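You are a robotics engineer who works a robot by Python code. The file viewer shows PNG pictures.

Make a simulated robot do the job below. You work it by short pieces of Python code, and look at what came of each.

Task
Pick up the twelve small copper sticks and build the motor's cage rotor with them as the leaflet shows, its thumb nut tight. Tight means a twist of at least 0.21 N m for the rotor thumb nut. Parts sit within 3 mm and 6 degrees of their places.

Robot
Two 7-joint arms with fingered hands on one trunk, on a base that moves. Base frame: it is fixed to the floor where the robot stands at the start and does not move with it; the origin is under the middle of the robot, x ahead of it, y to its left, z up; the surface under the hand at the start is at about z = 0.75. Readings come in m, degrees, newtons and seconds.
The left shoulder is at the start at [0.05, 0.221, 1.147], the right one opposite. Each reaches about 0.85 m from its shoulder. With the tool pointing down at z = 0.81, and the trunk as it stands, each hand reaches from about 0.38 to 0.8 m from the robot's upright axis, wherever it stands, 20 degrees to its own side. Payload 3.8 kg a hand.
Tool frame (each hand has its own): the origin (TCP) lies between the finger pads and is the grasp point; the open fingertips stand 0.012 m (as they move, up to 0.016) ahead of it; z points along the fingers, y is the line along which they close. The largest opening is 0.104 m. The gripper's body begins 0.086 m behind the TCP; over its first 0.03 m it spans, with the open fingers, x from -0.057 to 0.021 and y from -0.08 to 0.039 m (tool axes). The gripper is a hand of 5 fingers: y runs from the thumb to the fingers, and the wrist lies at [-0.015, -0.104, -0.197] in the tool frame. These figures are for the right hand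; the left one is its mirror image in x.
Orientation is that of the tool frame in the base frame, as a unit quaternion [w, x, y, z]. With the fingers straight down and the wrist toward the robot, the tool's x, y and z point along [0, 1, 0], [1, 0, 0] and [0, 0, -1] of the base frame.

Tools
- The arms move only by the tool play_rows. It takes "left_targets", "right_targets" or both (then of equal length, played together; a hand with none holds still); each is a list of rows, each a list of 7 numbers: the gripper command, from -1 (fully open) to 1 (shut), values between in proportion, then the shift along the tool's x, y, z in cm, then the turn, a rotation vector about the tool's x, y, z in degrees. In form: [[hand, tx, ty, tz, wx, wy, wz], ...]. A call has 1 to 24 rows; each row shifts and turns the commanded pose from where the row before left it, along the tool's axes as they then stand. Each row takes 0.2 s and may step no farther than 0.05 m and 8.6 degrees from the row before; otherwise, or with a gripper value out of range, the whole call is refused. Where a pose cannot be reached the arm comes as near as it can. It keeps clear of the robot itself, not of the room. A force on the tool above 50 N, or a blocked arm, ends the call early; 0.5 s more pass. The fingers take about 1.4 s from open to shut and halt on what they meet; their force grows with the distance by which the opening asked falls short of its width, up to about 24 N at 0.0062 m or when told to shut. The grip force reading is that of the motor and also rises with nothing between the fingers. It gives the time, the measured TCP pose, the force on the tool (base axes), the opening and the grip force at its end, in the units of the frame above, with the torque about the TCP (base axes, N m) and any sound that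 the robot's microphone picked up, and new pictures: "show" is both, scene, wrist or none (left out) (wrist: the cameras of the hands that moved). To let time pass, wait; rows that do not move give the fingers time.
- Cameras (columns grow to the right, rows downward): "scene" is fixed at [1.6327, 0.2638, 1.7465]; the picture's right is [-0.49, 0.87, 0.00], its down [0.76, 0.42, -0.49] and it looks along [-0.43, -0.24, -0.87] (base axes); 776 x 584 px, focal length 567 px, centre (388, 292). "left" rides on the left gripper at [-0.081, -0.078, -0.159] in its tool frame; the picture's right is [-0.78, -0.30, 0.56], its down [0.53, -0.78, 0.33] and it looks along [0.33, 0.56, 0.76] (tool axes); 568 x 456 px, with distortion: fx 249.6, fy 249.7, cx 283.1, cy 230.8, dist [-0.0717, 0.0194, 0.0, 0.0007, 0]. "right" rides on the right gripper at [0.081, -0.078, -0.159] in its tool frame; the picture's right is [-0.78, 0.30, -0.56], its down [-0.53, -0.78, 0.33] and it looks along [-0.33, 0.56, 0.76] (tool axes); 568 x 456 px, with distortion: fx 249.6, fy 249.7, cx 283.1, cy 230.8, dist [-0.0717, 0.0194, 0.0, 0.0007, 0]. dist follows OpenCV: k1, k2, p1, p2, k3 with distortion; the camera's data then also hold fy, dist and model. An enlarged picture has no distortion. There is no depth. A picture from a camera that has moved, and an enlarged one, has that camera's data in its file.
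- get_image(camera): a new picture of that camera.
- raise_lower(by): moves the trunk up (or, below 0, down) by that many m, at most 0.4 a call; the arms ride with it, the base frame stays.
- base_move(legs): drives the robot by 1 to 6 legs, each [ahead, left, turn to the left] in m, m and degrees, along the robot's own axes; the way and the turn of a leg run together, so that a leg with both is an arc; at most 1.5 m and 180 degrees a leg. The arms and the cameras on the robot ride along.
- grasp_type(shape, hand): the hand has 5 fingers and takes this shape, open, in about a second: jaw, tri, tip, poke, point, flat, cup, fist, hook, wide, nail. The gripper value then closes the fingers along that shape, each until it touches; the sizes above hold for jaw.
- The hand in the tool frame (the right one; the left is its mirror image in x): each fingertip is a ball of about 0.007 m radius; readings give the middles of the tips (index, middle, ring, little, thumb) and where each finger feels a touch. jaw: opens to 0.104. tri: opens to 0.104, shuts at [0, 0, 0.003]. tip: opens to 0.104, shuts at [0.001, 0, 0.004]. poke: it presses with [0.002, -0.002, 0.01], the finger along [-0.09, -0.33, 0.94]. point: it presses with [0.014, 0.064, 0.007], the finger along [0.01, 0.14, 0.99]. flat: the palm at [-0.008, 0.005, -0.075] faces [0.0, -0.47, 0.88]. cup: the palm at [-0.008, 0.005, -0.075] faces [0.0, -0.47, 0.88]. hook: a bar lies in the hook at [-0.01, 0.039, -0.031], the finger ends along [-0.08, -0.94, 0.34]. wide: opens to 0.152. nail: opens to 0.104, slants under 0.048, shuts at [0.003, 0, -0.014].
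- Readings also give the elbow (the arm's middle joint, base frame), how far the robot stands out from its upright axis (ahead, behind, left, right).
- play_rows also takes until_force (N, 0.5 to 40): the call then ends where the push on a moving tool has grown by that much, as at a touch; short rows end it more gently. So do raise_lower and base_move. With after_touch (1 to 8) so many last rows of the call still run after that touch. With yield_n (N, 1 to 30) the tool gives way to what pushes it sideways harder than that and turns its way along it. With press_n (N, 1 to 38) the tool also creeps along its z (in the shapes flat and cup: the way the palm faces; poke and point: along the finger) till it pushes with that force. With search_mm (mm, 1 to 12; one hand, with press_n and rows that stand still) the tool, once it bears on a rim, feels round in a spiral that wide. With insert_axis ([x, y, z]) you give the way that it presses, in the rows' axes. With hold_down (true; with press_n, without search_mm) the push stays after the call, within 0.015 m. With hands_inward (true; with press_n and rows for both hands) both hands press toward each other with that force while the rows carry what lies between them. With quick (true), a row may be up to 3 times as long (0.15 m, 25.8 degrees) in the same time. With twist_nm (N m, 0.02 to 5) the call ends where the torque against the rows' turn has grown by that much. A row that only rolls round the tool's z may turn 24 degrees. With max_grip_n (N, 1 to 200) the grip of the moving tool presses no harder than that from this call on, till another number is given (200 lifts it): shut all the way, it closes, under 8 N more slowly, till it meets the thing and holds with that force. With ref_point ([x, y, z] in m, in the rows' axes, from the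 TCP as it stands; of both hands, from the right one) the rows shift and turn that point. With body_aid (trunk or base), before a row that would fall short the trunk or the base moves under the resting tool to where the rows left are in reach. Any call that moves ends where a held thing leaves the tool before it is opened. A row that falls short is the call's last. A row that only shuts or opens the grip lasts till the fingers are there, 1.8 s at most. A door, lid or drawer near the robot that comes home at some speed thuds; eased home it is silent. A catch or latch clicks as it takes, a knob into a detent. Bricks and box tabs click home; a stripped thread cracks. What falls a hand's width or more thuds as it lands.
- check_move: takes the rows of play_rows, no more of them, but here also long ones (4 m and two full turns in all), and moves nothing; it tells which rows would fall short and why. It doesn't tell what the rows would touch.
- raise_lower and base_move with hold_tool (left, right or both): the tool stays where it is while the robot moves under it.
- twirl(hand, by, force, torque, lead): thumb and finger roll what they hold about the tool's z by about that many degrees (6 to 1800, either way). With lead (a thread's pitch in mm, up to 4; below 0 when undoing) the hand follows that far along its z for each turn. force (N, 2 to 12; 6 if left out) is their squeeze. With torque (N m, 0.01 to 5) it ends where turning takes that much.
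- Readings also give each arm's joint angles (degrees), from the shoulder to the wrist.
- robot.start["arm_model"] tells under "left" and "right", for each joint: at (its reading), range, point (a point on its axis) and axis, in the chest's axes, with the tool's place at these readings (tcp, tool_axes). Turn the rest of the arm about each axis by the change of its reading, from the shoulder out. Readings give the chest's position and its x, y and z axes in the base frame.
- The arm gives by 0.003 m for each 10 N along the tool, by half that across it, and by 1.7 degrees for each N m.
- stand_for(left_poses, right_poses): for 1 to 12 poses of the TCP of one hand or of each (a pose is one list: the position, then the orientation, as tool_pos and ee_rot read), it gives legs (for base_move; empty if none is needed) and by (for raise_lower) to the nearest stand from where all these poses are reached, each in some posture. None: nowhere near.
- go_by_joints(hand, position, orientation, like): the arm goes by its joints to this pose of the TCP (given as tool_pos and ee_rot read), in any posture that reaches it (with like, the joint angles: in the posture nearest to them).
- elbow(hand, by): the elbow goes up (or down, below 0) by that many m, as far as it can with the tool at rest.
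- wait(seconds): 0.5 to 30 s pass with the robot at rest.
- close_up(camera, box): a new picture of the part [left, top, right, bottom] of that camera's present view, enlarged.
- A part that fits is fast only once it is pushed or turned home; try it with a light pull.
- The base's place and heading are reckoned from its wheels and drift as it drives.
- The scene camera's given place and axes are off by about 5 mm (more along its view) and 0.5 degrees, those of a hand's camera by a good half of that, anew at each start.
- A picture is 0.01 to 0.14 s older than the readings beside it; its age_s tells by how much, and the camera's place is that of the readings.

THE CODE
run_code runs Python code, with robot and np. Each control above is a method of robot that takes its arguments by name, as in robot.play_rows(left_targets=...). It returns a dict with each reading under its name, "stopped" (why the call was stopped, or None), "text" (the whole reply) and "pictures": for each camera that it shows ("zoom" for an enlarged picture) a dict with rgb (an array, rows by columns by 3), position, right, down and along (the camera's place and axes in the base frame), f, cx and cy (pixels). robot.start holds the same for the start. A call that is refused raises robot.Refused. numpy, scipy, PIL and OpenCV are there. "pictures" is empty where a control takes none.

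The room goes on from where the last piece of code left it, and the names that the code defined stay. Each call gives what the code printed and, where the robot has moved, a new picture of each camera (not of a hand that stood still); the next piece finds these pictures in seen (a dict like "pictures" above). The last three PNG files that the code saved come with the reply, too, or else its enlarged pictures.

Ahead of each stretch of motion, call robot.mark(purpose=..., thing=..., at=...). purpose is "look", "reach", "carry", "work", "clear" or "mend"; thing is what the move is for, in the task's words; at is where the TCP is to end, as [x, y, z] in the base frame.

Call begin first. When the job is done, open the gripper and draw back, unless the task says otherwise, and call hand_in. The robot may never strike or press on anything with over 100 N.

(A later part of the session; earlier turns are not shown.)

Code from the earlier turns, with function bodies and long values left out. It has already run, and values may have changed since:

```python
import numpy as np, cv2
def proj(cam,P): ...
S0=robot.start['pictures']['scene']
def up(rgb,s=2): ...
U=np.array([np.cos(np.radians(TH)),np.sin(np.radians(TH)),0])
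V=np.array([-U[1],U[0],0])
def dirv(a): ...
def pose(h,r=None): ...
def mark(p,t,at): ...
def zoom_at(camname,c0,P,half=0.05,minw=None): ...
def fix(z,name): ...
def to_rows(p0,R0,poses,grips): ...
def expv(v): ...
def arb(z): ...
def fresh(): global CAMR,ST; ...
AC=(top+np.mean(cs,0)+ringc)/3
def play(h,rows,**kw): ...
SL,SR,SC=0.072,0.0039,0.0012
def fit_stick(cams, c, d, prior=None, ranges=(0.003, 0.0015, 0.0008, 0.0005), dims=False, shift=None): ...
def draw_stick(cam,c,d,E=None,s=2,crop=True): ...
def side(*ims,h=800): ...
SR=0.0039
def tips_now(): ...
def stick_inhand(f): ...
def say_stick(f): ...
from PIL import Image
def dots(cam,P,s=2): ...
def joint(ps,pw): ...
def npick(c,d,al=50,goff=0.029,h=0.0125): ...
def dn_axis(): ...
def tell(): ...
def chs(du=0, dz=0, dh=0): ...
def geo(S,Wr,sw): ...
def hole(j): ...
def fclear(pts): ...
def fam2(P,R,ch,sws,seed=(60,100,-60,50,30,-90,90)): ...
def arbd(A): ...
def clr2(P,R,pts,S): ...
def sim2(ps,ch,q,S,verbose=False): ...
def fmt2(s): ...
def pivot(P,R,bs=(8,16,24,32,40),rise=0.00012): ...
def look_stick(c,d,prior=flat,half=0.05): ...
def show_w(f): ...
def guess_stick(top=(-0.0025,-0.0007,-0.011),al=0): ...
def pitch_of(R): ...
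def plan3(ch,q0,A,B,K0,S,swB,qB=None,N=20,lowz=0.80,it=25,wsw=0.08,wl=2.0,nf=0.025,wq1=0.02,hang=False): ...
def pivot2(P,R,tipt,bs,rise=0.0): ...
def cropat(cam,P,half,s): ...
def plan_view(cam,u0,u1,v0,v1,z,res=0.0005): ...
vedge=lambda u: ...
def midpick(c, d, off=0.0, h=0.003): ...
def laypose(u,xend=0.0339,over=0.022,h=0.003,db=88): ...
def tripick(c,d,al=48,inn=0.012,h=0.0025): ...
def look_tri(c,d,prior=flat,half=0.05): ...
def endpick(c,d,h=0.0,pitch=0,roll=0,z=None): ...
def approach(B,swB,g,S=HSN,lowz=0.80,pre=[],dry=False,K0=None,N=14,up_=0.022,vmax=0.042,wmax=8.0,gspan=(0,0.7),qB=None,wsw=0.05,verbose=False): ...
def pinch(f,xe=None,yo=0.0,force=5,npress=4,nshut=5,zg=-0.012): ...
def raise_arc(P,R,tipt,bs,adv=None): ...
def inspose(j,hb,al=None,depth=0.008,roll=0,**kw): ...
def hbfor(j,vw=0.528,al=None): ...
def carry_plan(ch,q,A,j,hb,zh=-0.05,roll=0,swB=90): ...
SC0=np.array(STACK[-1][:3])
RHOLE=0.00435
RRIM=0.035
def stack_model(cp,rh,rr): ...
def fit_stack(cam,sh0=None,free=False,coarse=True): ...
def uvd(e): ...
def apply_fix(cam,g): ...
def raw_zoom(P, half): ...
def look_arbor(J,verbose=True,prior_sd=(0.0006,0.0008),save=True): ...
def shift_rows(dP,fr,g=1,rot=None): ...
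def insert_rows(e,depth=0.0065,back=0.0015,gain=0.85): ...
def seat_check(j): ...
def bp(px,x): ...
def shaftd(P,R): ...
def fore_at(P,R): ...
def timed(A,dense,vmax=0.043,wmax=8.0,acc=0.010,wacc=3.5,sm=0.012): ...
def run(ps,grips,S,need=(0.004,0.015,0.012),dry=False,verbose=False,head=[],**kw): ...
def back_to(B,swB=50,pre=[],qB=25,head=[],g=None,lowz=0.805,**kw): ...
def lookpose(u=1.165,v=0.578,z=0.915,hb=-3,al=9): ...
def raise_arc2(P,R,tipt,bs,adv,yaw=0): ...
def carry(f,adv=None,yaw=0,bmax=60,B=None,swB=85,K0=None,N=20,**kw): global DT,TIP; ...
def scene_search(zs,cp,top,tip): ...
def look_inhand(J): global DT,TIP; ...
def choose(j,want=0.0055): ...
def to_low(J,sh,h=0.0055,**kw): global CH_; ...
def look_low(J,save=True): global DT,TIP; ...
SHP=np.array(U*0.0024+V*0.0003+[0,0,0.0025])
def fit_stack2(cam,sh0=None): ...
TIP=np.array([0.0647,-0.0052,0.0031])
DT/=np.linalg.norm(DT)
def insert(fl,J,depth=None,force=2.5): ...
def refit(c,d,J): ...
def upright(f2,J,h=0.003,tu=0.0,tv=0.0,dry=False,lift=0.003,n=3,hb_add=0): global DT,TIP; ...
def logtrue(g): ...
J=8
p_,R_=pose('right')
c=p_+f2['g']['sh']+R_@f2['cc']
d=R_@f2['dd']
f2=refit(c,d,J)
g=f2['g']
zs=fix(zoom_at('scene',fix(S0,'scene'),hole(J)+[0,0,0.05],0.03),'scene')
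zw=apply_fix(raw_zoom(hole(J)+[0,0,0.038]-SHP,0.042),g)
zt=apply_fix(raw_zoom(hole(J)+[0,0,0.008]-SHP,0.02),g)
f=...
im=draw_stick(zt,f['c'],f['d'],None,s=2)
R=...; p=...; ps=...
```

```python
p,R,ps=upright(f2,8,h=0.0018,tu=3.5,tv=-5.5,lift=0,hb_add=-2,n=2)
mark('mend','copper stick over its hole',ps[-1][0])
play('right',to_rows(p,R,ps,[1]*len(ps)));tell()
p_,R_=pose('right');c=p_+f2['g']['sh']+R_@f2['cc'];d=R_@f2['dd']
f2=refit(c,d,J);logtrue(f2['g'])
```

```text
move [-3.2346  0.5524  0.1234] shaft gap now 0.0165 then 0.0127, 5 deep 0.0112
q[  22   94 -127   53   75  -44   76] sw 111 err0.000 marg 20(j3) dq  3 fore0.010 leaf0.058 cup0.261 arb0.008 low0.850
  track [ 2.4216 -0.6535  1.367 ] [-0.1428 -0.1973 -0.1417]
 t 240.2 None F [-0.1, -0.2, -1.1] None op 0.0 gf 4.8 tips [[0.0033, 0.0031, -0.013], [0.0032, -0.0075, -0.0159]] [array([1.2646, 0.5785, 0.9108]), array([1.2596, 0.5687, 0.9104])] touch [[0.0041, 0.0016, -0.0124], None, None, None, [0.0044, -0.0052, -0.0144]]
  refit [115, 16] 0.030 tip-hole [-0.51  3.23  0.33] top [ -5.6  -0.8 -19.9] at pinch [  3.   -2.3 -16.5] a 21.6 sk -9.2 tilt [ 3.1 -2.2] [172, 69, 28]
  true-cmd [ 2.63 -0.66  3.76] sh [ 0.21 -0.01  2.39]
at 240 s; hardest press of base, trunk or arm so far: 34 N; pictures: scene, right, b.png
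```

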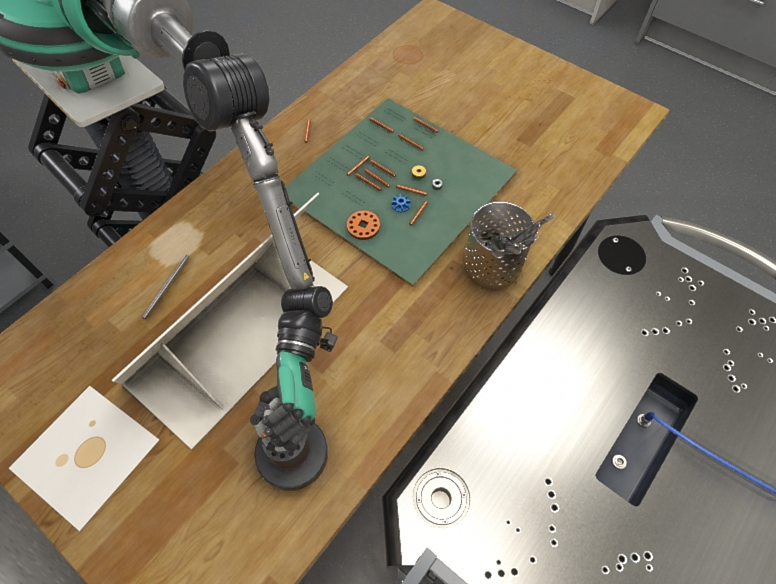

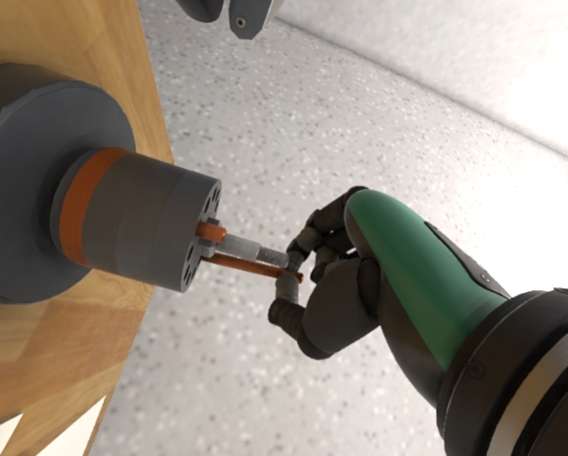

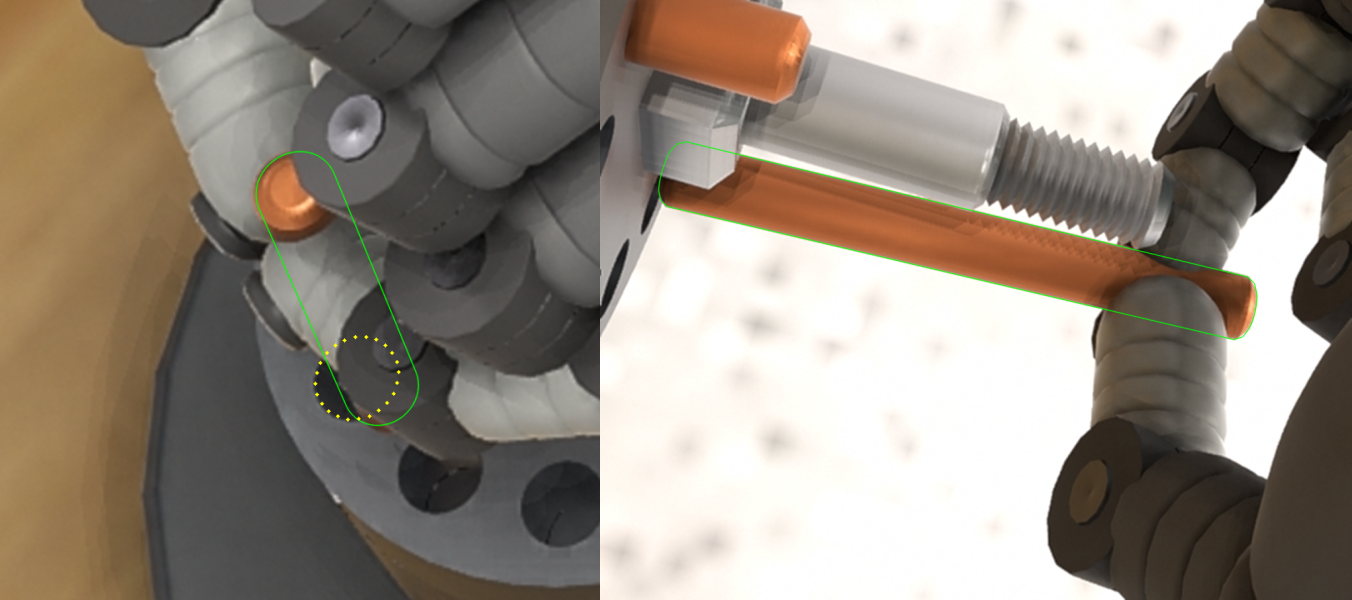

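```python
def nudge(pts,**kw):
    R=pose('right')[1];pts=[np.zeros(3)]+[(U*a+V*b+np.array([0,0,c]))/1000 for a,b,c in pts]
    play('right',[[1,*(R.T@d_*100),0,0,0] for d_ in np.diff(pts,axis=0)],**kw);tell()
def again(J):
    global f2
    p_,R_=pose('right');sh=ST.get('sh',f2['g']['sh']);c=p_+sh+R_@f2['cc'];d=R_@f2['dd']
    f2=refit(c,d,J);logtrue(f2['g'])
mark('mend','copper stick into its hole',pose('right')[0]-V*0.0033)
nudge([(0.2,-1.3,0),(0.4,-2.5,-0.2),(0.5,-3.2,-0.6),(0.5,-3.4,-1.2)]);again(8)
```

```text
track [ 0.7294 -1.4866 -0.7026] [-0.1226 -0.1741 -0.0088]
 t 241.4 None F [1.1, -0.4, -0.4] None op 0.0 gf 4.8 tips [[0.005, 0.0031, -0.0143], [0.0018, -0.0094, -0.0143]] [array([1.2617, 0.5748, 0.9064]), array([1.2599, 0.5621, 0.9077])] touch [[0.0055, 0.0007, -0.0136], None, None, None, [0.0028, -0.0067, -0.0154]]
  refit [124, 39] 0.032 tip-hole [11.12 -3.97  0.54] top [ -4.1  -1.5 -22.5] at pinch [  3.   -2.9 -17.8] a 33.1 sk -9.6 tilt [13.8 -5.3] [169, 65, 24]
  true-cmd [ 3.31 -0.61  3.55] sh [2.58 0.87 4.26]
at 241 s; hardest press of base, trunk or arm so far: 34 N; pictures: scene, right, b.png
```

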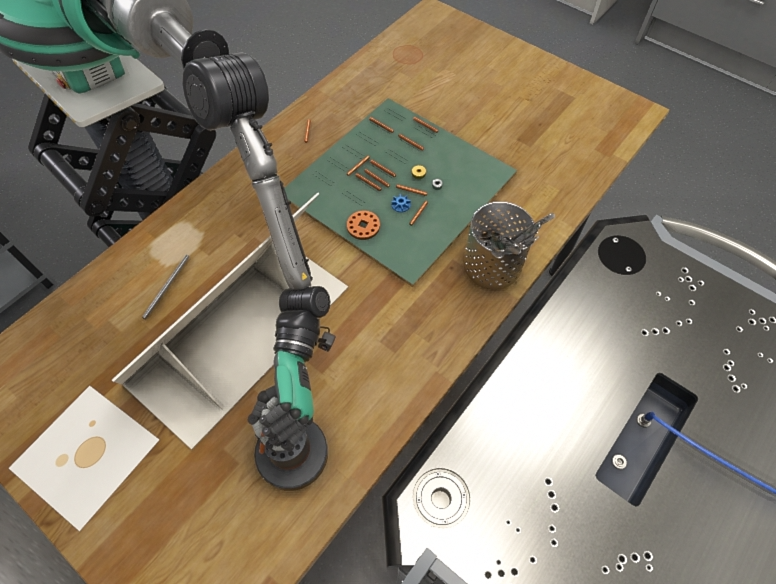

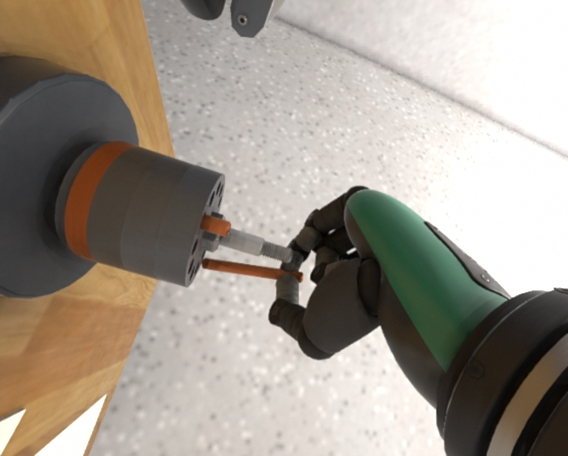

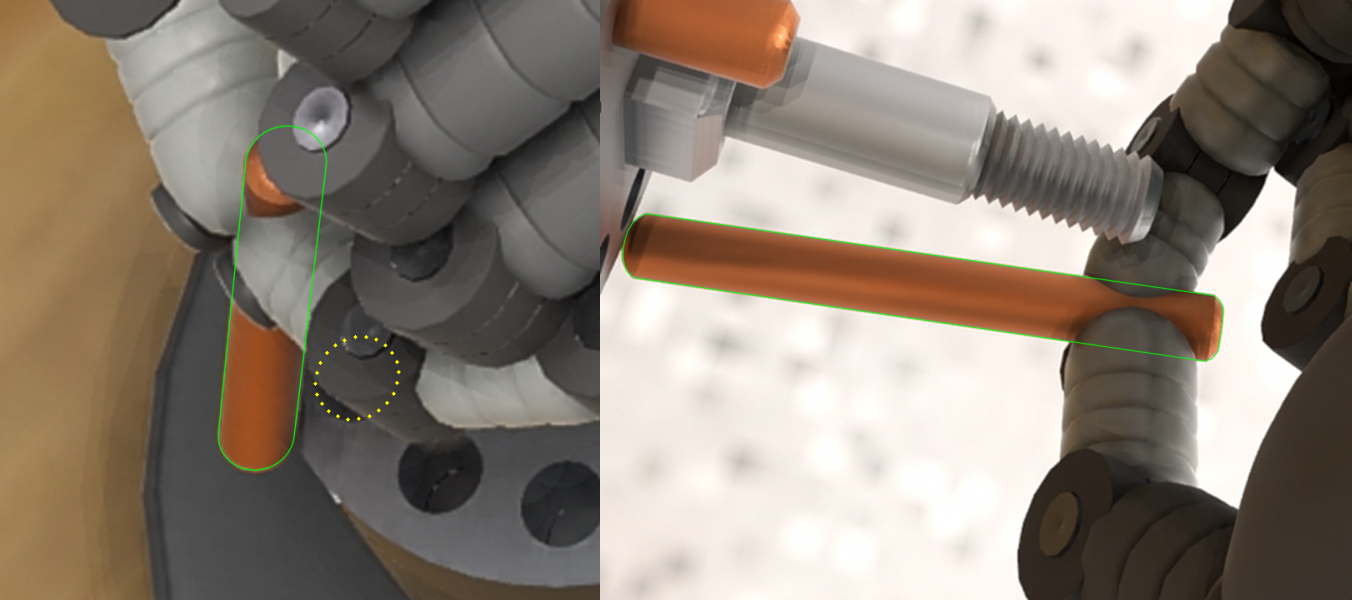

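```python
p,R=pose('right');g=f2['g']
zs=fix(zoom_at('scene',fix(S0,'scene'),hole(J)+[0,0,0.03],0.03),'scene')
zw=apply_fix(raw_zoom(hole(J)+[0,0,0.038]-SHP,0.044),g)
zt=apply_fix(raw_zoom(hole(J)+[0,0,0.004]-SHP,0.02),g)
print(RRIM,RHOLE)
for cams,dims in (([zw,zs],False),([zw],False),([zw,zs],True),([zw,zt,zs],True)):
    f=fit_stick(cams,f2['c'],f2['d'],ranges=(0.0015,0.001,0.0006,0.0004),dims=dims)
    L=f['dims'][0]/2;print(len(cams),dims,f['n'],'%.3f'%f['med'],'tip',uvd(f['c']+f['d']*L-hole(J)).round(2),'top',uvd(f['c']-f['d']*L-hole(J)).round(2),f['dims']*1000,'r',np.linalg.norm((f['c']+f['d']*L)[:2]-AC[:2]))
im=draw_stick(zt,f['c'],f['d'],None,s=2)
for qq in proj(zt,hole(J)+np.array([dirv(a_) for a_ in range(0,360,15)])*0.00435): cv2.circle(im,(int((qq[0]+.5)*2),int((qq[1]+.5)*2)),2,(255,255,0),-1)
Image.fromarray(im).save('b.png')
z2=raw_zoom(hole(3)+[0,0,0.0]-SHP,0.018);z3=fix(zoom_at('scene',fix(S0,'scene'),hole(10),0.012),'scene')
Image.fromarray(side(z2['rgb'],cropat(z3,hole(10),90,4),h=700)).save('c.png')
```

```text
0.035 0.00435
2 False [125, 39] 0.019 tip [11.13 -3.96  0.54] top [-6.12  2.71 70.12] [72.   3.9] r 0.03805522821873685
1 False [126] 0.016 tip [10.97 -4.    0.53] top [-5.86  2.78 70.2 ] [72.   3.9] r 0.037921855298251296
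2 True [125, 39] 0.015 tip [11.12 -3.96  0.54] top [-6.12  2.71 70.13] [72.0084  3.9101] r 0.03804631418868468
3 True [125, 76, 39] 0.021 tip [11.1  -3.98  0.51] top [-6.14  2.71 70.12] [72.0259  3.9215] r 0.038033969162769125
at 241 s; hardest press of base, trunk or arm so far: 34 N; pictures: b.png, c.png
```

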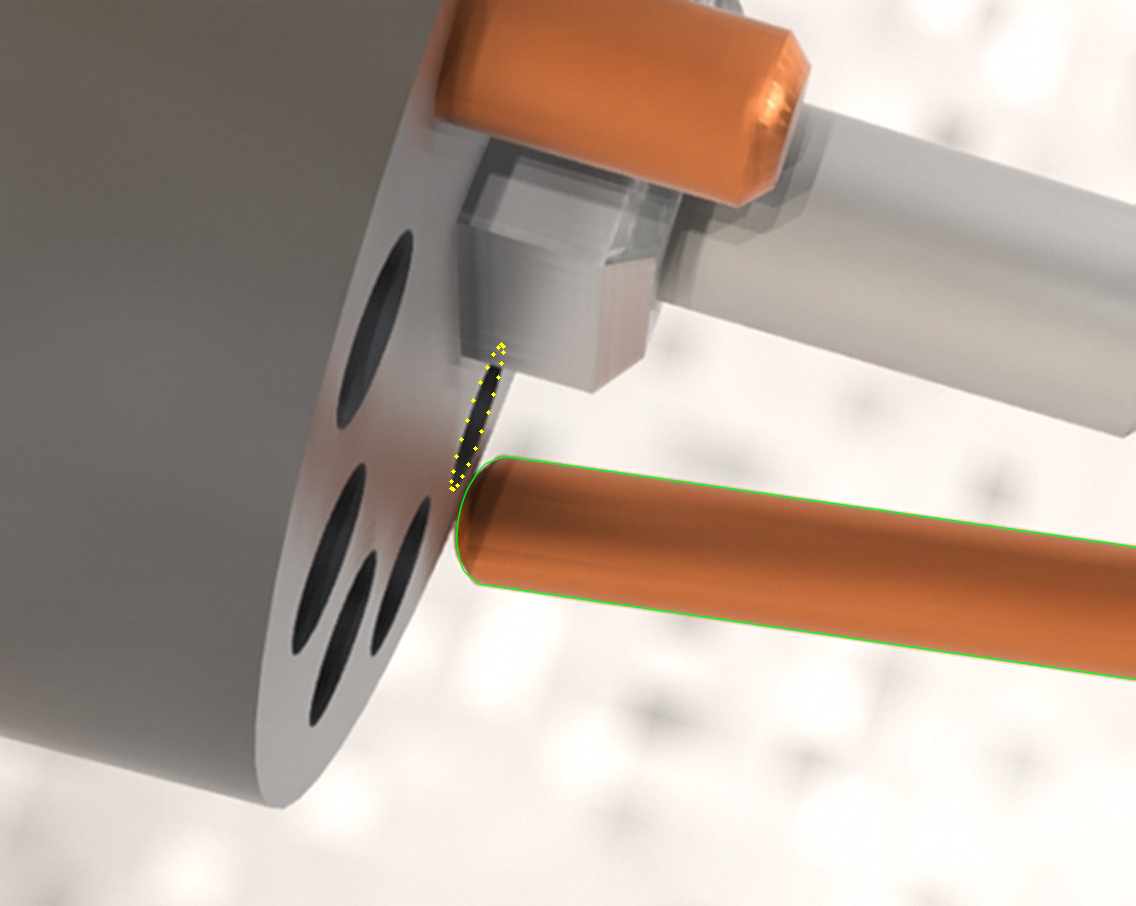

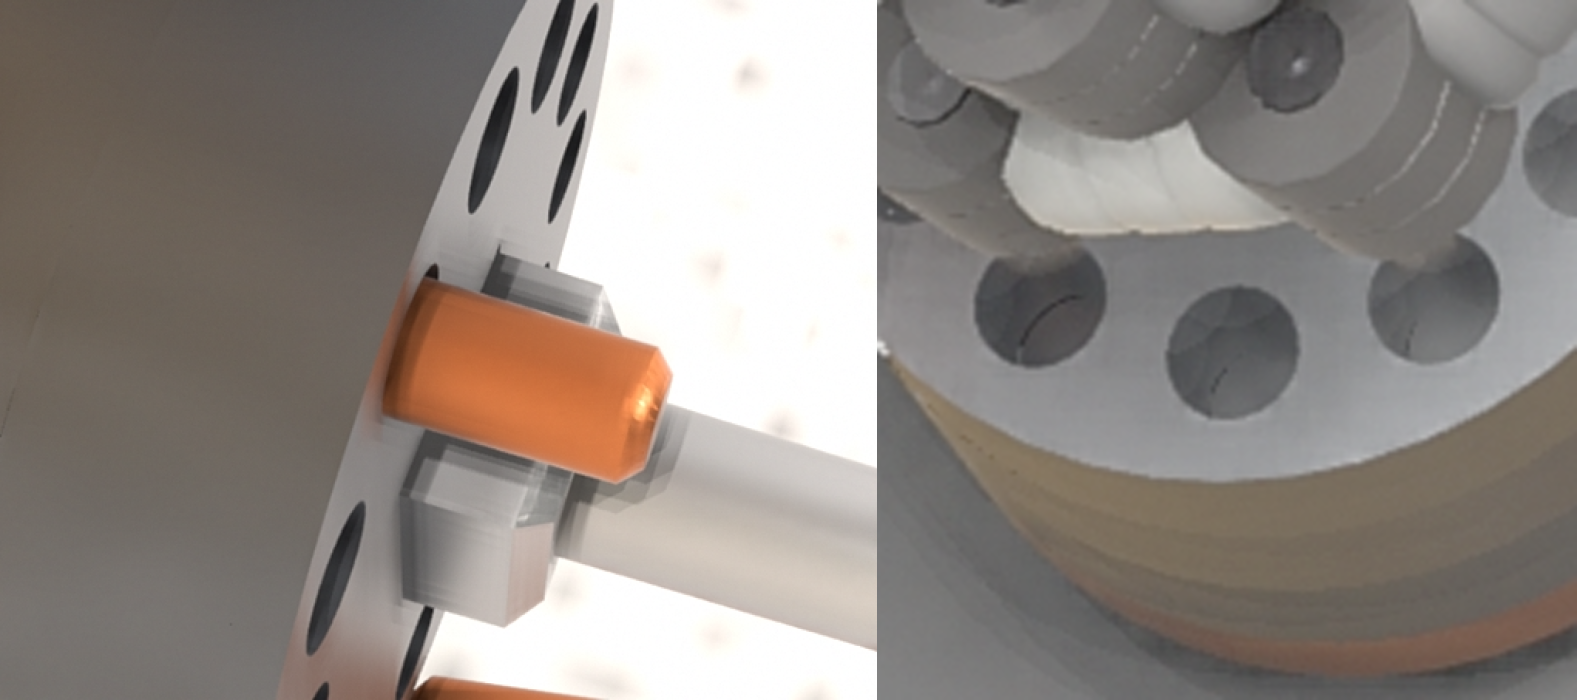

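```python
for tu,tv,ha in ((-1,-3,0),(0,-4,-2),(0,-2,-3)):
    print(tu,tv,ha);p,R,ps=upright(f2,8,h=0.004,tu=tu,tv=tv,lift=0.004,hb_add=ha)
    print([uvd(P_+f2['g']['sh']+R_@TIP-hole(8)).round(1) for P_,R_ in ps])
```

```text
-1 -3 0
 move [4.0795 1.3939 0.8782] shaft gap now 0.0139 then 0.0186, 5 deep 0.0163
q[  24  102 -128   58   80  -31   77] sw 109 err0.000 marg 19(j3) dq  6 fore0.010 leaf0.051 cup0.264 arb0.010 low0.851
[array([11.1, -4. ,  4.5]), array([ 7.2, -2.6,  3.9]), array([ 2.7, -1. ,  3.8]), array([-0.,  0.,  4.])]
0 -4 -2
 move [3.2044 1.7711 1.1328] shaft gap now 0.0139 then 0.0173, 5 deep 0.0148
q[  25  101 -128   55   86  -33   71] sw 109 err0.000 marg 19(j3) dq  6 fore0.010 leaf0.057 cup0.264 arb0.010 low0.851
[array([11.1, -4. ,  4.5]), array([ 7.2, -2.7,  3.9]), array([ 2.7, -1.1,  3.8]), array([0., 0., 4.])]
0 -2 -3
 move [ 3.1546 -0.4329  1.2183] shaft gap now 0.0139 then 0.0181, 5 deep 0.0157
q[  25  101 -128   57   84  -35   75] sw 109 err0.000 marg 19(j3) dq  4 fore0.010 leaf0.055 cup0.264 arb0.010 low0.851
[array([11.1, -4. ,  4.5]), array([ 7.1, -2.7,  3.9]), array([ 2.7, -1.1,  3.8]), array([-0.,  0.,  4.])]
at 241 s; hardest press of base, trunk or arm so far: 34 N; pictures: none, as the robot has not moved
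```

```python
p,R,ps=upright(f2,8,h=0.004,tu=-0.5,tv=-3.5,lift=0.0045,hb_add=-2)
ps=[ps[0]]+[(P_+[0,0,0.001*(k<2)],R_) for k,(P_,R_) in enumerate(ps[1:])]
mark('mend','copper stick over its hole',ps[-1][0])
play('right',to_rows(p,R,ps,[1]*len(ps)));tell()
def refit2(J,guess=None,scene=True):
    global f2,TIP,DT
    p,R=pose('right');zst=raw_zoom(SC0+[0,0,0.002],0.042);g=fit_stack2(zst);P2=p+g['sh']
    c,d=(P2+R@(TIP-DT*0.036),R@DT) if guess is None else guess
    zs=fix(zoom_at('scene',fix(S0,'scene'),hole(J)+[0,0,0.03],0.03),'scene');zw=apply_fix(raw_zoom(c+d*0.002-g['sh'],0.044),g)
    f2=fit_stick([zw,zs] if scene else [zw],c,d,ranges=(0.004,0.003,0.002,0.001,0.0006));cc,dd=R.T@(f2['c']-P2),R.T@f2['d'];f2.update(err=f2['c']+f2['d']*0.036-hole(J),cc=cc,dd=dd,g=g,cams=[zw,zs])
    fw=fit_stick([zw],f2['c'],f2['d'],ranges=(0.001,0.0006));f2['errw']=fw['c']+fw['d']*0.036-hole(J)
    TIP,DT=cc+dd*0.036,dd
    print('  refit',f2['n'],'%.3f'%f2['med'],'tip-hole',uvd(f2['err']).round(2),'wrist only',uvd(f2['errw']).round(2),'top',((cc-dd*0.036)*1000).round(1),'at pinch',((cc+dd*(0.003-cc[0])/dd[0])*1000).round(1),'a %.1f sk %.1f'%(np.degrees(np.arctan2(dd[2],dd[0])),np.degrees(np.arcsin(dd[1]))),'tilt',uvd(f2['d']/1000*57.3).round(1)[:2],g['n'])
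    im=draw_stick(zs,f2['c'],f2['d'],None,s=3);q=proj(zs,hole(J)+[0,0,0.03])[0];x0,y0=int(q[0]*3-360),int(q[1]*3-360)
    for qq in proj(zs,hole(J)+np.array([dirv(a_) for a_ in range(0,360,15)])*0.00435): cv2.circle(im,(int((qq[0]+.5)*3),int((qq[1]+.5)*3)),2,(255,255,0),-1)
    iw=draw_stick(zw,f2['c'],f2['d'],None,s=2)
    for qq in proj(zw,hole(J)+np.array([dirv(a_) for a_ in range(0,360,30)])*0.00435): cv2.circle(iw,(int((qq[0]+.5)*2),int((qq[1]+.5)*2)),2,(255,255,0),-1)
    Image.fromarray(side(im[y0:y0+720,x0:x0+720],iw,h=600)).save('b.png');logtrue(g);return f2
refit2(8);
```

```text
move [3.6812 1.2662 1.0098] shaft gap now 0.0139 then 0.0179, 5 deep 0.0155
q[  25  101 -128   56   86  -33   72] sw 109 err0.000 marg 19(j3) dq  5 fore0.010 leaf0.056 cup0.264 arb0.010 low0.852
  track [ 0.0196 -1.2582  0.0367] [0.052  0.016  0.0267]
 t 242.6 None F [-0.5, 0.7, -0.3] None op 0.0 gf 3.1 tips [[0.0046, 0.0033, -0.0137], [0.0018, -0.0094, -0.0143]] [array([1.2663, 0.5768, 0.9119]), array([1.2634, 0.5642, 0.9132])] touch [[0.0039, 0.0021, -0.0144], None, None, None, [0.0027, -0.006, -0.0148]]
  refit [127, 0] 0.040 tip-hole [-3.42 -1.59  3.79] wrist only [-2.56 -1.48  3.59] top [ -6.3   0.  -20.1] at pinch [  3.   -2.3 -15. ] a 28.8 sk -12.2 tilt [-5.6 -4.6] [184, 54, 26]
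  true-cmd [ 2.59 -1.16  2.2 ] sh [2.57 0.1  2.16]
at 243 s; hardest press of base, trunk or arm so far: 34 N; pictures: scene, right, b.png
```

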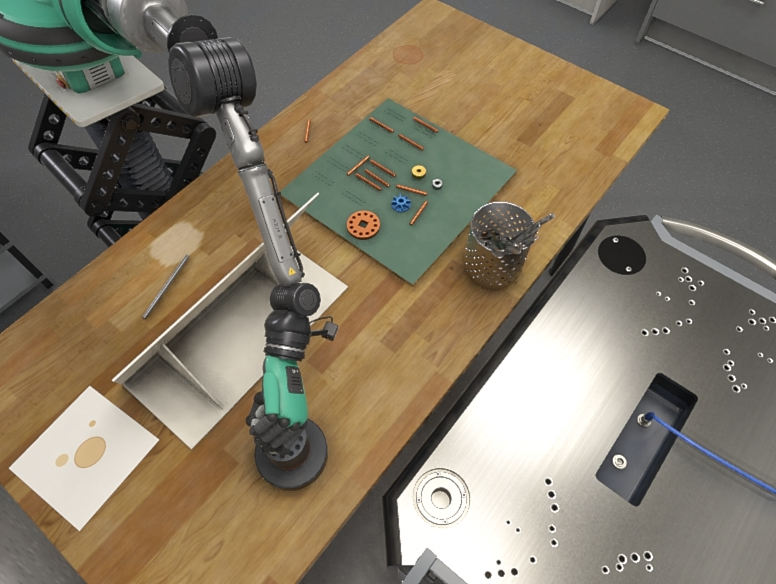

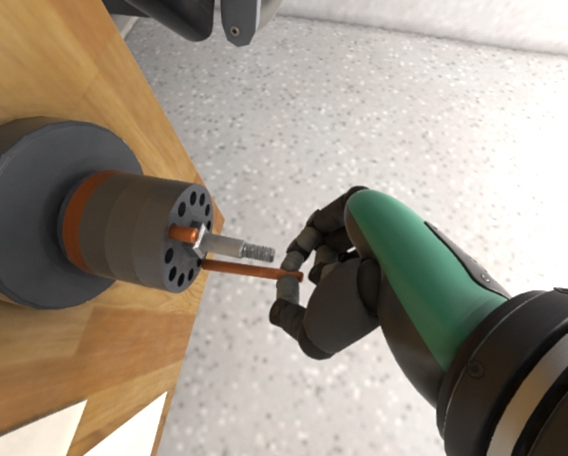

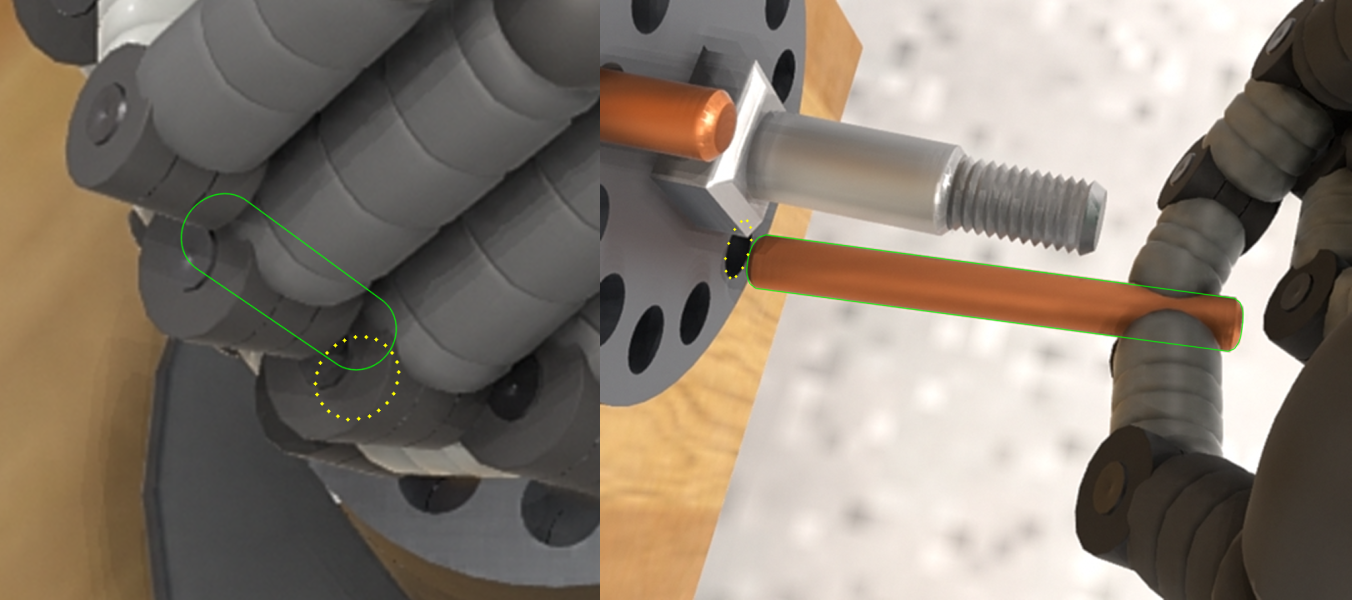

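```python
zw_old,g_old,R_old,p_old,f_old=zw,g,R.copy(),p.copy(),f
zw_new=f2['cams'][0];g_new=f2['g'];p_new,R_new=pose('right')
print(g_old['rv'],g_new['rv'])
Ro=expv(g_old['rv'])@R_old;Rn=expv(g_new['rv'])@R_new
print('cam in tool',Ro.T@(np.array(zw_old['position'])-p_old-g_old['sh']),Rn.T@(np.array(zw_new['position'])-p_new-g_new['sh']))
cC=Ro.T@(f_old['c']-np.array(zw_old['position']));dC=Ro.T@f_old['d']
c=np.array(zw_new['position'])+Rn@cC;d=Rn@dC
print('carried over: tip-hole',uvd(c+d*0.036-hole(8)).round(2),'tilt',uvd(d/1000*57.3).round(1))
for nm,(c_,d_) in (('old',(c,d)),('fit',(f2['c'],f2['d']))):
    print(nm,proj(zw_new,np.array([c_-d_*0.036,c_+d_*0.036])).round(2).tolist())
Image.fromarray(draw_stick(zw_new,c,d,None,s=3)[400:1100]).save('b.png')
```

```text
[ 0.0025 -0.0009 -0.0046] [ 0.0002 -0.0032 -0.0065]
cam in tool [ 0.0821 -0.078  -0.1583] [ 0.0816 -0.0781 -0.1585]
carried over: tip-hole [-0.75 -0.72  3.16] tilt [ -0.8  -3.4 -57.2]
old [[482.25, 246.32], [117.29, 193.55]]
fit [[482.67, 245.5], [114.69, 196.06]]
at 243 s; hardest press of base, trunk or arm so far: 34 N; pictures: b.png
```

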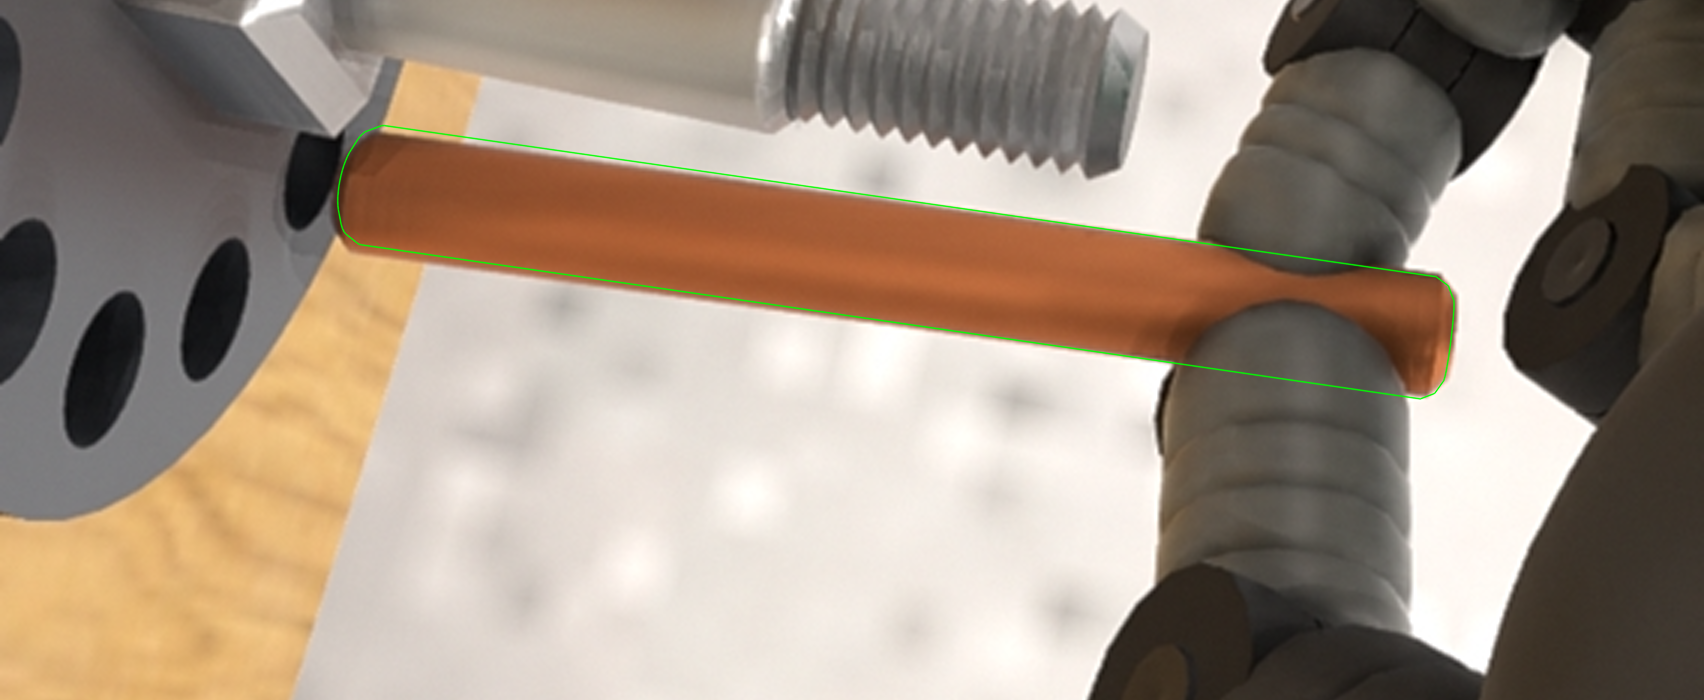

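```python
pin=c-d*(0.036-0.0095)
def pinprior(pin,s=0.0002):
    ray_=(pin-zw_new['position']);ray_/=np.linalg.norm(ray_)
    def pr(cc,dd):
        q=cc+dd*((pin-cc)@dd);return [(q-pin)@ray_/s]
    return pr
zt=apply_fix(raw_zoom(c+d*0.03-g_new['sh'],0.02),g_new);zp=apply_fix(raw_zoom(c-d*0.025-g_new['sh'],0.02),g_new)
for cams in ([zw_new],[zt,zp],[zw_new,zt,zp]):
  for pr in (None,pinprior(pin)):
    f=fit_stick(cams,c,d,prior=pr,ranges=(0.0012,0.0008,0.0005,0.0004))
    print(len(cams),pr is not None,f['n'],'%.3f'%f['med'],'tip',uvd(f['c']+f['d']*0.036-hole(8)).round(2),'pinch moved',uvd(f['c']+f['d']*((pin-f['c'])@f['d'])-pin).round(2),'tilt',uvd(f['d']/1000*57.3).round(1)[:2])
im=draw_stick(zt,f['c'],f['d'],None,s=2)
for qq in proj(zt,hole(J)+np.array([dirv(a_) for a_ in range(0,360,15)])*0.00435): cv2.circle(im,(int((qq[0]+.5)*2),int((qq[1]+.5)*2)),2,(255,255,0),-1)
for qq in f['E'][1]['E']: cv2.circle(im,(int((qq[0]+.5)*2),int((qq[1]+.5)*2)),1,(0,0,255),-1)
Image.fromarray(im).save('b.png')
```

```text
1 False [128] 0.014 tip [-2.15 -1.43  3.47] pinch moved [ 0.79  0.19 -0.05] tilt [-2.8 -4.3]
1 True [128] 0.010 tip [-1.88 -1.4   3.4 ] pinch moved [-0.    0.09 -0.01] tilt [-1.8 -4.1]
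2 False [77, 69] 0.016 tip [-1.96 -1.42  3.4 ] pinch moved [-1.19 -0.11  0.02] tilt [-0.8 -4. ]
2 True [78, 70] 0.029 tip [-2.36 -1.47  3.48] pinch moved [-0.04  0.04 -0.  ] tilt [-2.3 -4.2]
3 False [128, 78, 68] 0.022 tip [-1.92 -1.41  3.4 ] pinch moved [-0.5  -0.    0.01] tilt [-1.4 -4.1]
3 True [128, 78, 69] 0.023 tip [-2.07 -1.43  3.44] pinch moved [-0.03  0.06 -0.  ] tilt [-2.  -4.1]
at 243 s; hardest press of base, trunk or arm so far: 34 N; pictures: b.png
```

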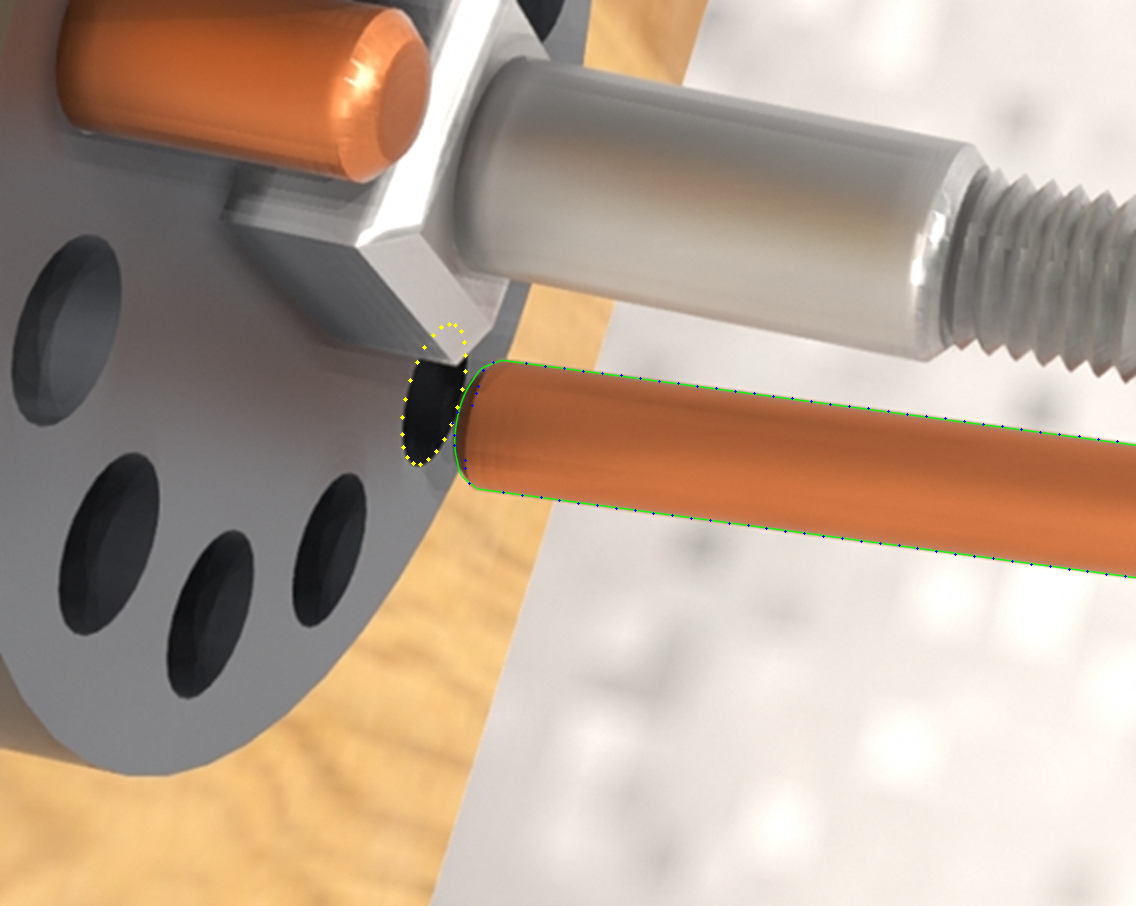

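```python
def incam(f,g,cam):
    Rt=expv(g['rv'])@pose('right')[1];return Rt.T@(f['c']-np.array(cam['position'])),Rt.T@f['d']
INC=incam(f,g_new,zw_new)
def refit3(J,pin_s=0.0002,off=0.0095):
    # wrist-only fit, starting from the stick's last place in the camera's frame, the pinch point kept at its depth
    global f2,INC
    p,R=pose('right');zst=raw_zoom(SC0+[0,0,0.002],0.042);g=fit_stack2(zst);Rt=expv(g['rv'])@R;cp=np.array(apply_fix(zst,g)['position'])
    c,d=cp+Rt@INC[0],Rt@INC[1];pin=c-d*(0.036-off);ray_=(pin-cp)/np.linalg.norm(pin-cp)
    zw=apply_fix(raw_zoom(c+d*0.002-g['sh'],0.044),g);zt=apply_fix(raw_zoom(c+d*0.03-g['sh'],0.02),g);zs=fix(zoom_at('scene',fix(S0,'scene'),hole(J)+[0,0,0.03],0.03),'scene')
    print('  carried over',uvd(c+d*0.036-hole(J)).round(2))
    f=fit_stick([zw,zt],c,d,prior=lambda cc,dd:[(cc+dd*((pin-cc)@dd)-pin)@ray_/pin_s],ranges=(0.002,0.001,0.0006,0.0004))
    f.update(err=f['c']+f['d']*0.036-hole(J),g=g,cc=R.T@(f['c']-p-g['sh']),dd=R.T@f['d'],err0=c+d*0.036-hole(J));f2=f
    print('  refit3',f['n'],'%.3f'%f['med'],'tip-hole',uvd(f['err']).round(2),'tilt',uvd(f['d']/1000*57.3).round(1)[:2],'top moved',uvd((f['c']-f['d']*0.036)-(c-d*0.036)).round(2),g['n']);logtrue(g)
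    ims=[]
    for cm in (zt,zw):
        iw=draw_stick(cm,f['c'],f['d'],None,s=2)
        for qq in proj(cm,hole(J)+np.array([dirv(a_) for a_ in range(0,360,20)])*0.00435): cv2.circle(iw,(int((qq[0]+.5)*2),int((qq[1]+.5)*2)),2,(255,255,0),-1)
        ims.append(iw)
    Image.fromarray(side(*ims,h=600)).save('b.png');f['inc']=incam(f,g,zw);return f
mark('mend','copper stick over its hole',pose('right')[0]+U*0.002+V*0.0014)
nudge([(1.3,0.9,-0.3),(2.05,1.43,-0.8)]);refit3(8);
```

```text
track [ 1.3733 -0.7274  0.1259] [-0.0111  0.0223 -0.0419]
 t 243.5 None F [-0.9, -0.6, 0.8] None op 0.0 gf 3.4 tips [[0.0046, 0.0033, -0.0137], [0.0018, -0.0094, -0.0143]] [array([1.2697, 0.5788, 0.9112]), array([1.2668, 0.5662, 0.9125])] touch [[0.0041, 0.0029, -0.0141], None, None, None, [0.0028, -0.0058, -0.0149]]
  carried over [-0.09  0.56  3.16]
  refit3 [129, 77] 0.019 tip-hole [1.04 0.34 3.13] tilt [-1.1 -4.4] top moved [-0.17  0.05 -0.02] [185, 50, 28]
  true-cmd [ 2.66 -0.88  3.02] sh [ 1.29 -0.15  2.89]
at 243 s; hardest press of base, trunk or arm so far: 34 N; pictures: scene, b.png
```

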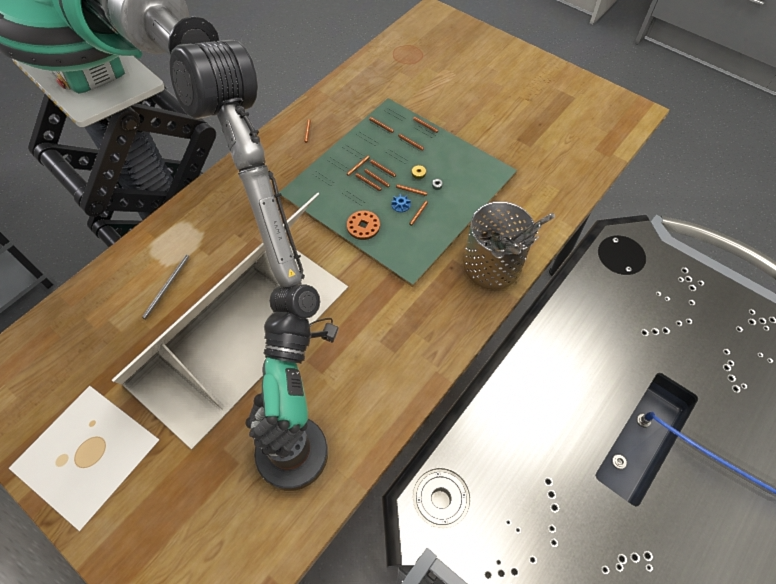

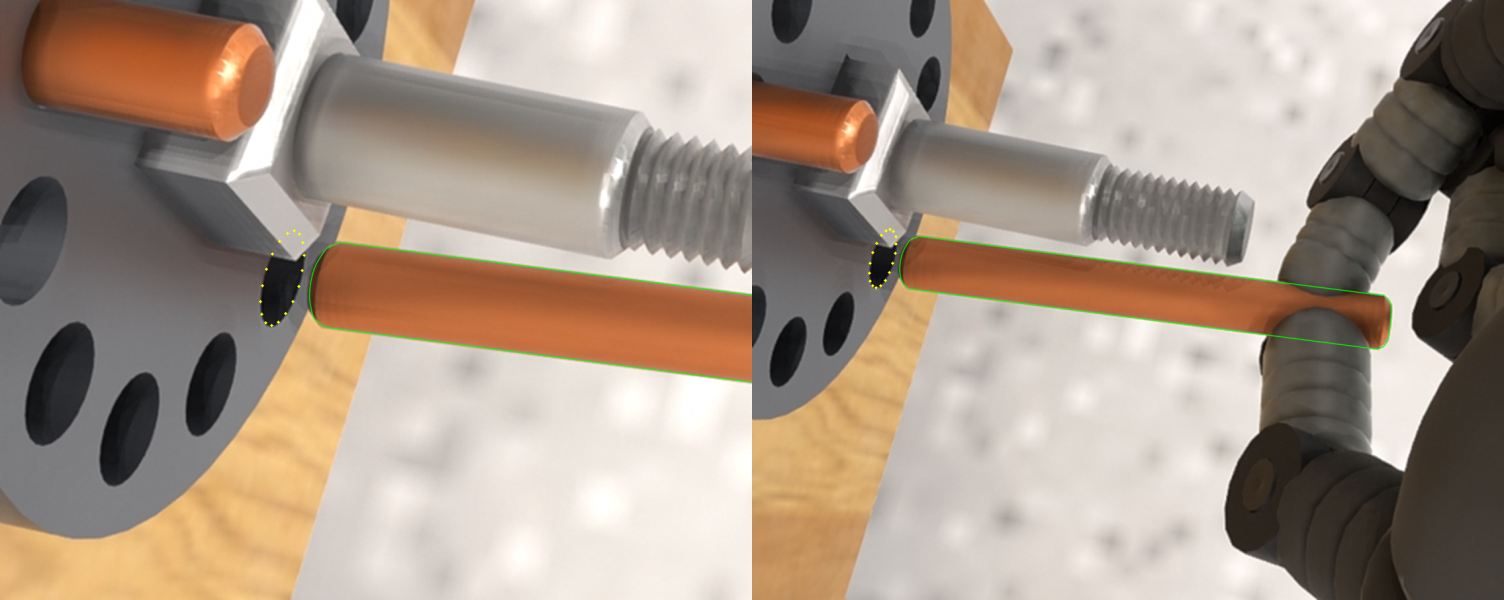

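```python
g=f2['g'];Rt=expv(g['rv'])@pose('right')[1]
zt=apply_fix(raw_zoom(hole(8)+[0,0,0.006]-g['sh'],0.011),g);cp=np.array(zt['position']);c0,d0=cp+Rt@INC[0],Rt@INC[1]
base=dict(zt,rgb=(255*(zt['rgb']/255.)**0.55).astype(np.uint8))
Image.fromarray(np.vstack([np.hstack([draw_stick(base,c0,d0,None,s=2)[200:700,300:900],draw_stick(base,f2['c'],f2['d'],None,s=2)[200:700,300:900]]),np.hstack([up(base['rgb'],2)[200:700,300:900] if True else 0]*2)])).save('b.png')
```

```text
at 243 s; hardest press of base, trunk or arm so far: 34 N; pictures: b.png
```

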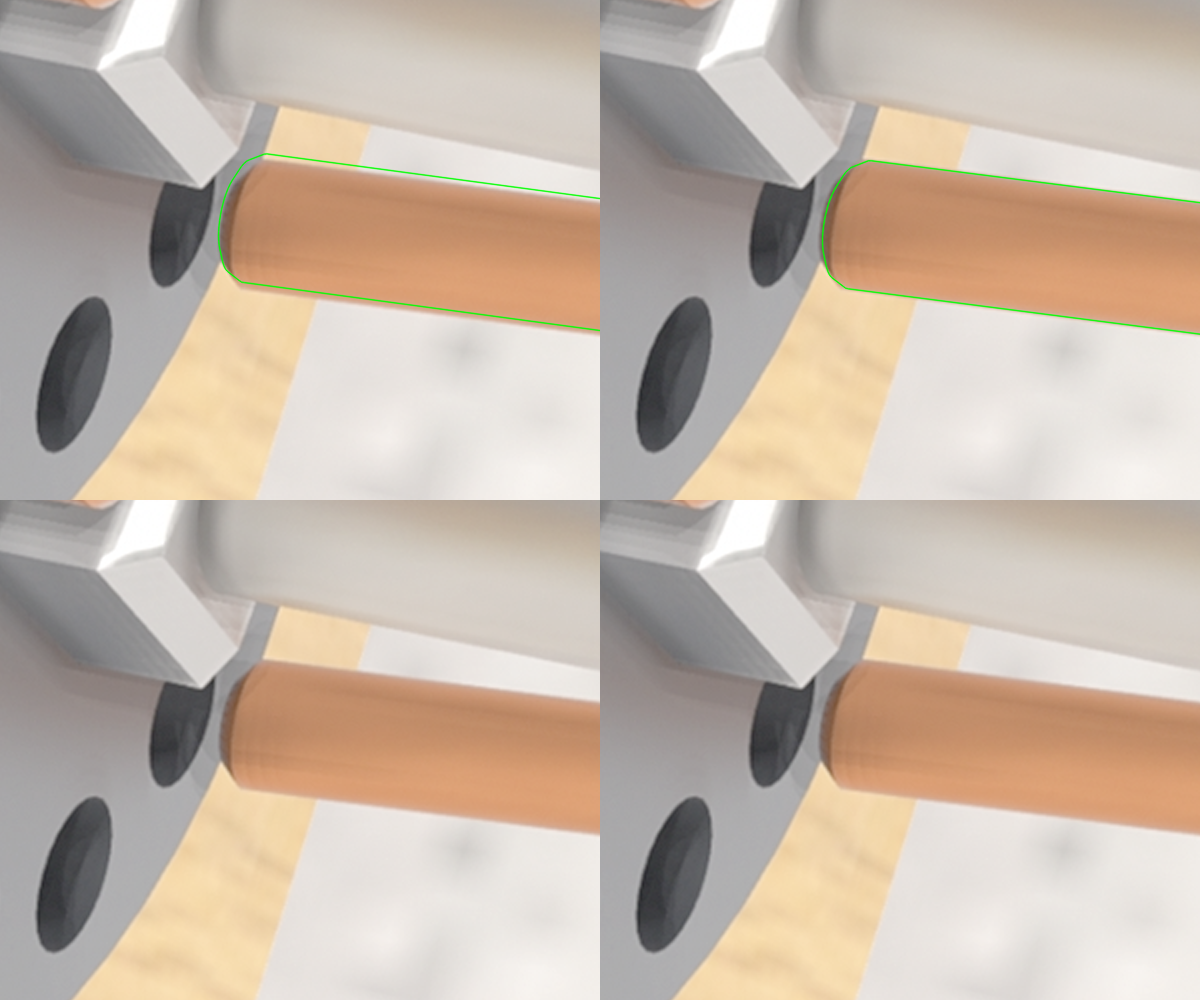

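```python
mark('work','copper stick into its hole',pose('right')[0]-[0,0,0.0078])
nudge([(-0.6,-0.3,-1.2),(-0.7,-0.35,-4.6),(-0.7,-0.5,-7.8)]);refit3(8);
```

```text
track [ 0.7432 -0.626   0.3798] [-0.0051 -0.0231  0.0557]
 t 244.5 None F [0.0, 0.1, -0.1] None op 0.0 gf 2.8 tips [[0.0046, 0.0033, -0.0137], [0.0018, -0.0094, -0.0143]] [array([1.2684, 0.5784, 0.9036]), array([1.2655, 0.5658, 0.9049])] touch [[0.0037, 0.0016, -0.0131], None, None, None, [0.0027, -0.0061, -0.0153]]
  carried over [-0.97  0.41 -4.22]
  refit3 [111, 60] 0.017 tip-hole [-1.21  0.   -4.22] tilt [-2.3 -4.5] top moved [ 0.04  0.07 -0.05] [175, 67, 28]
  true-cmd [ 2.48 -0.42  3.63] sh [1.74 0.21 3.25]
at 245 s; hardest press of base, trunk or arm so far: 34 N; pictures: scene, right, b.png
```

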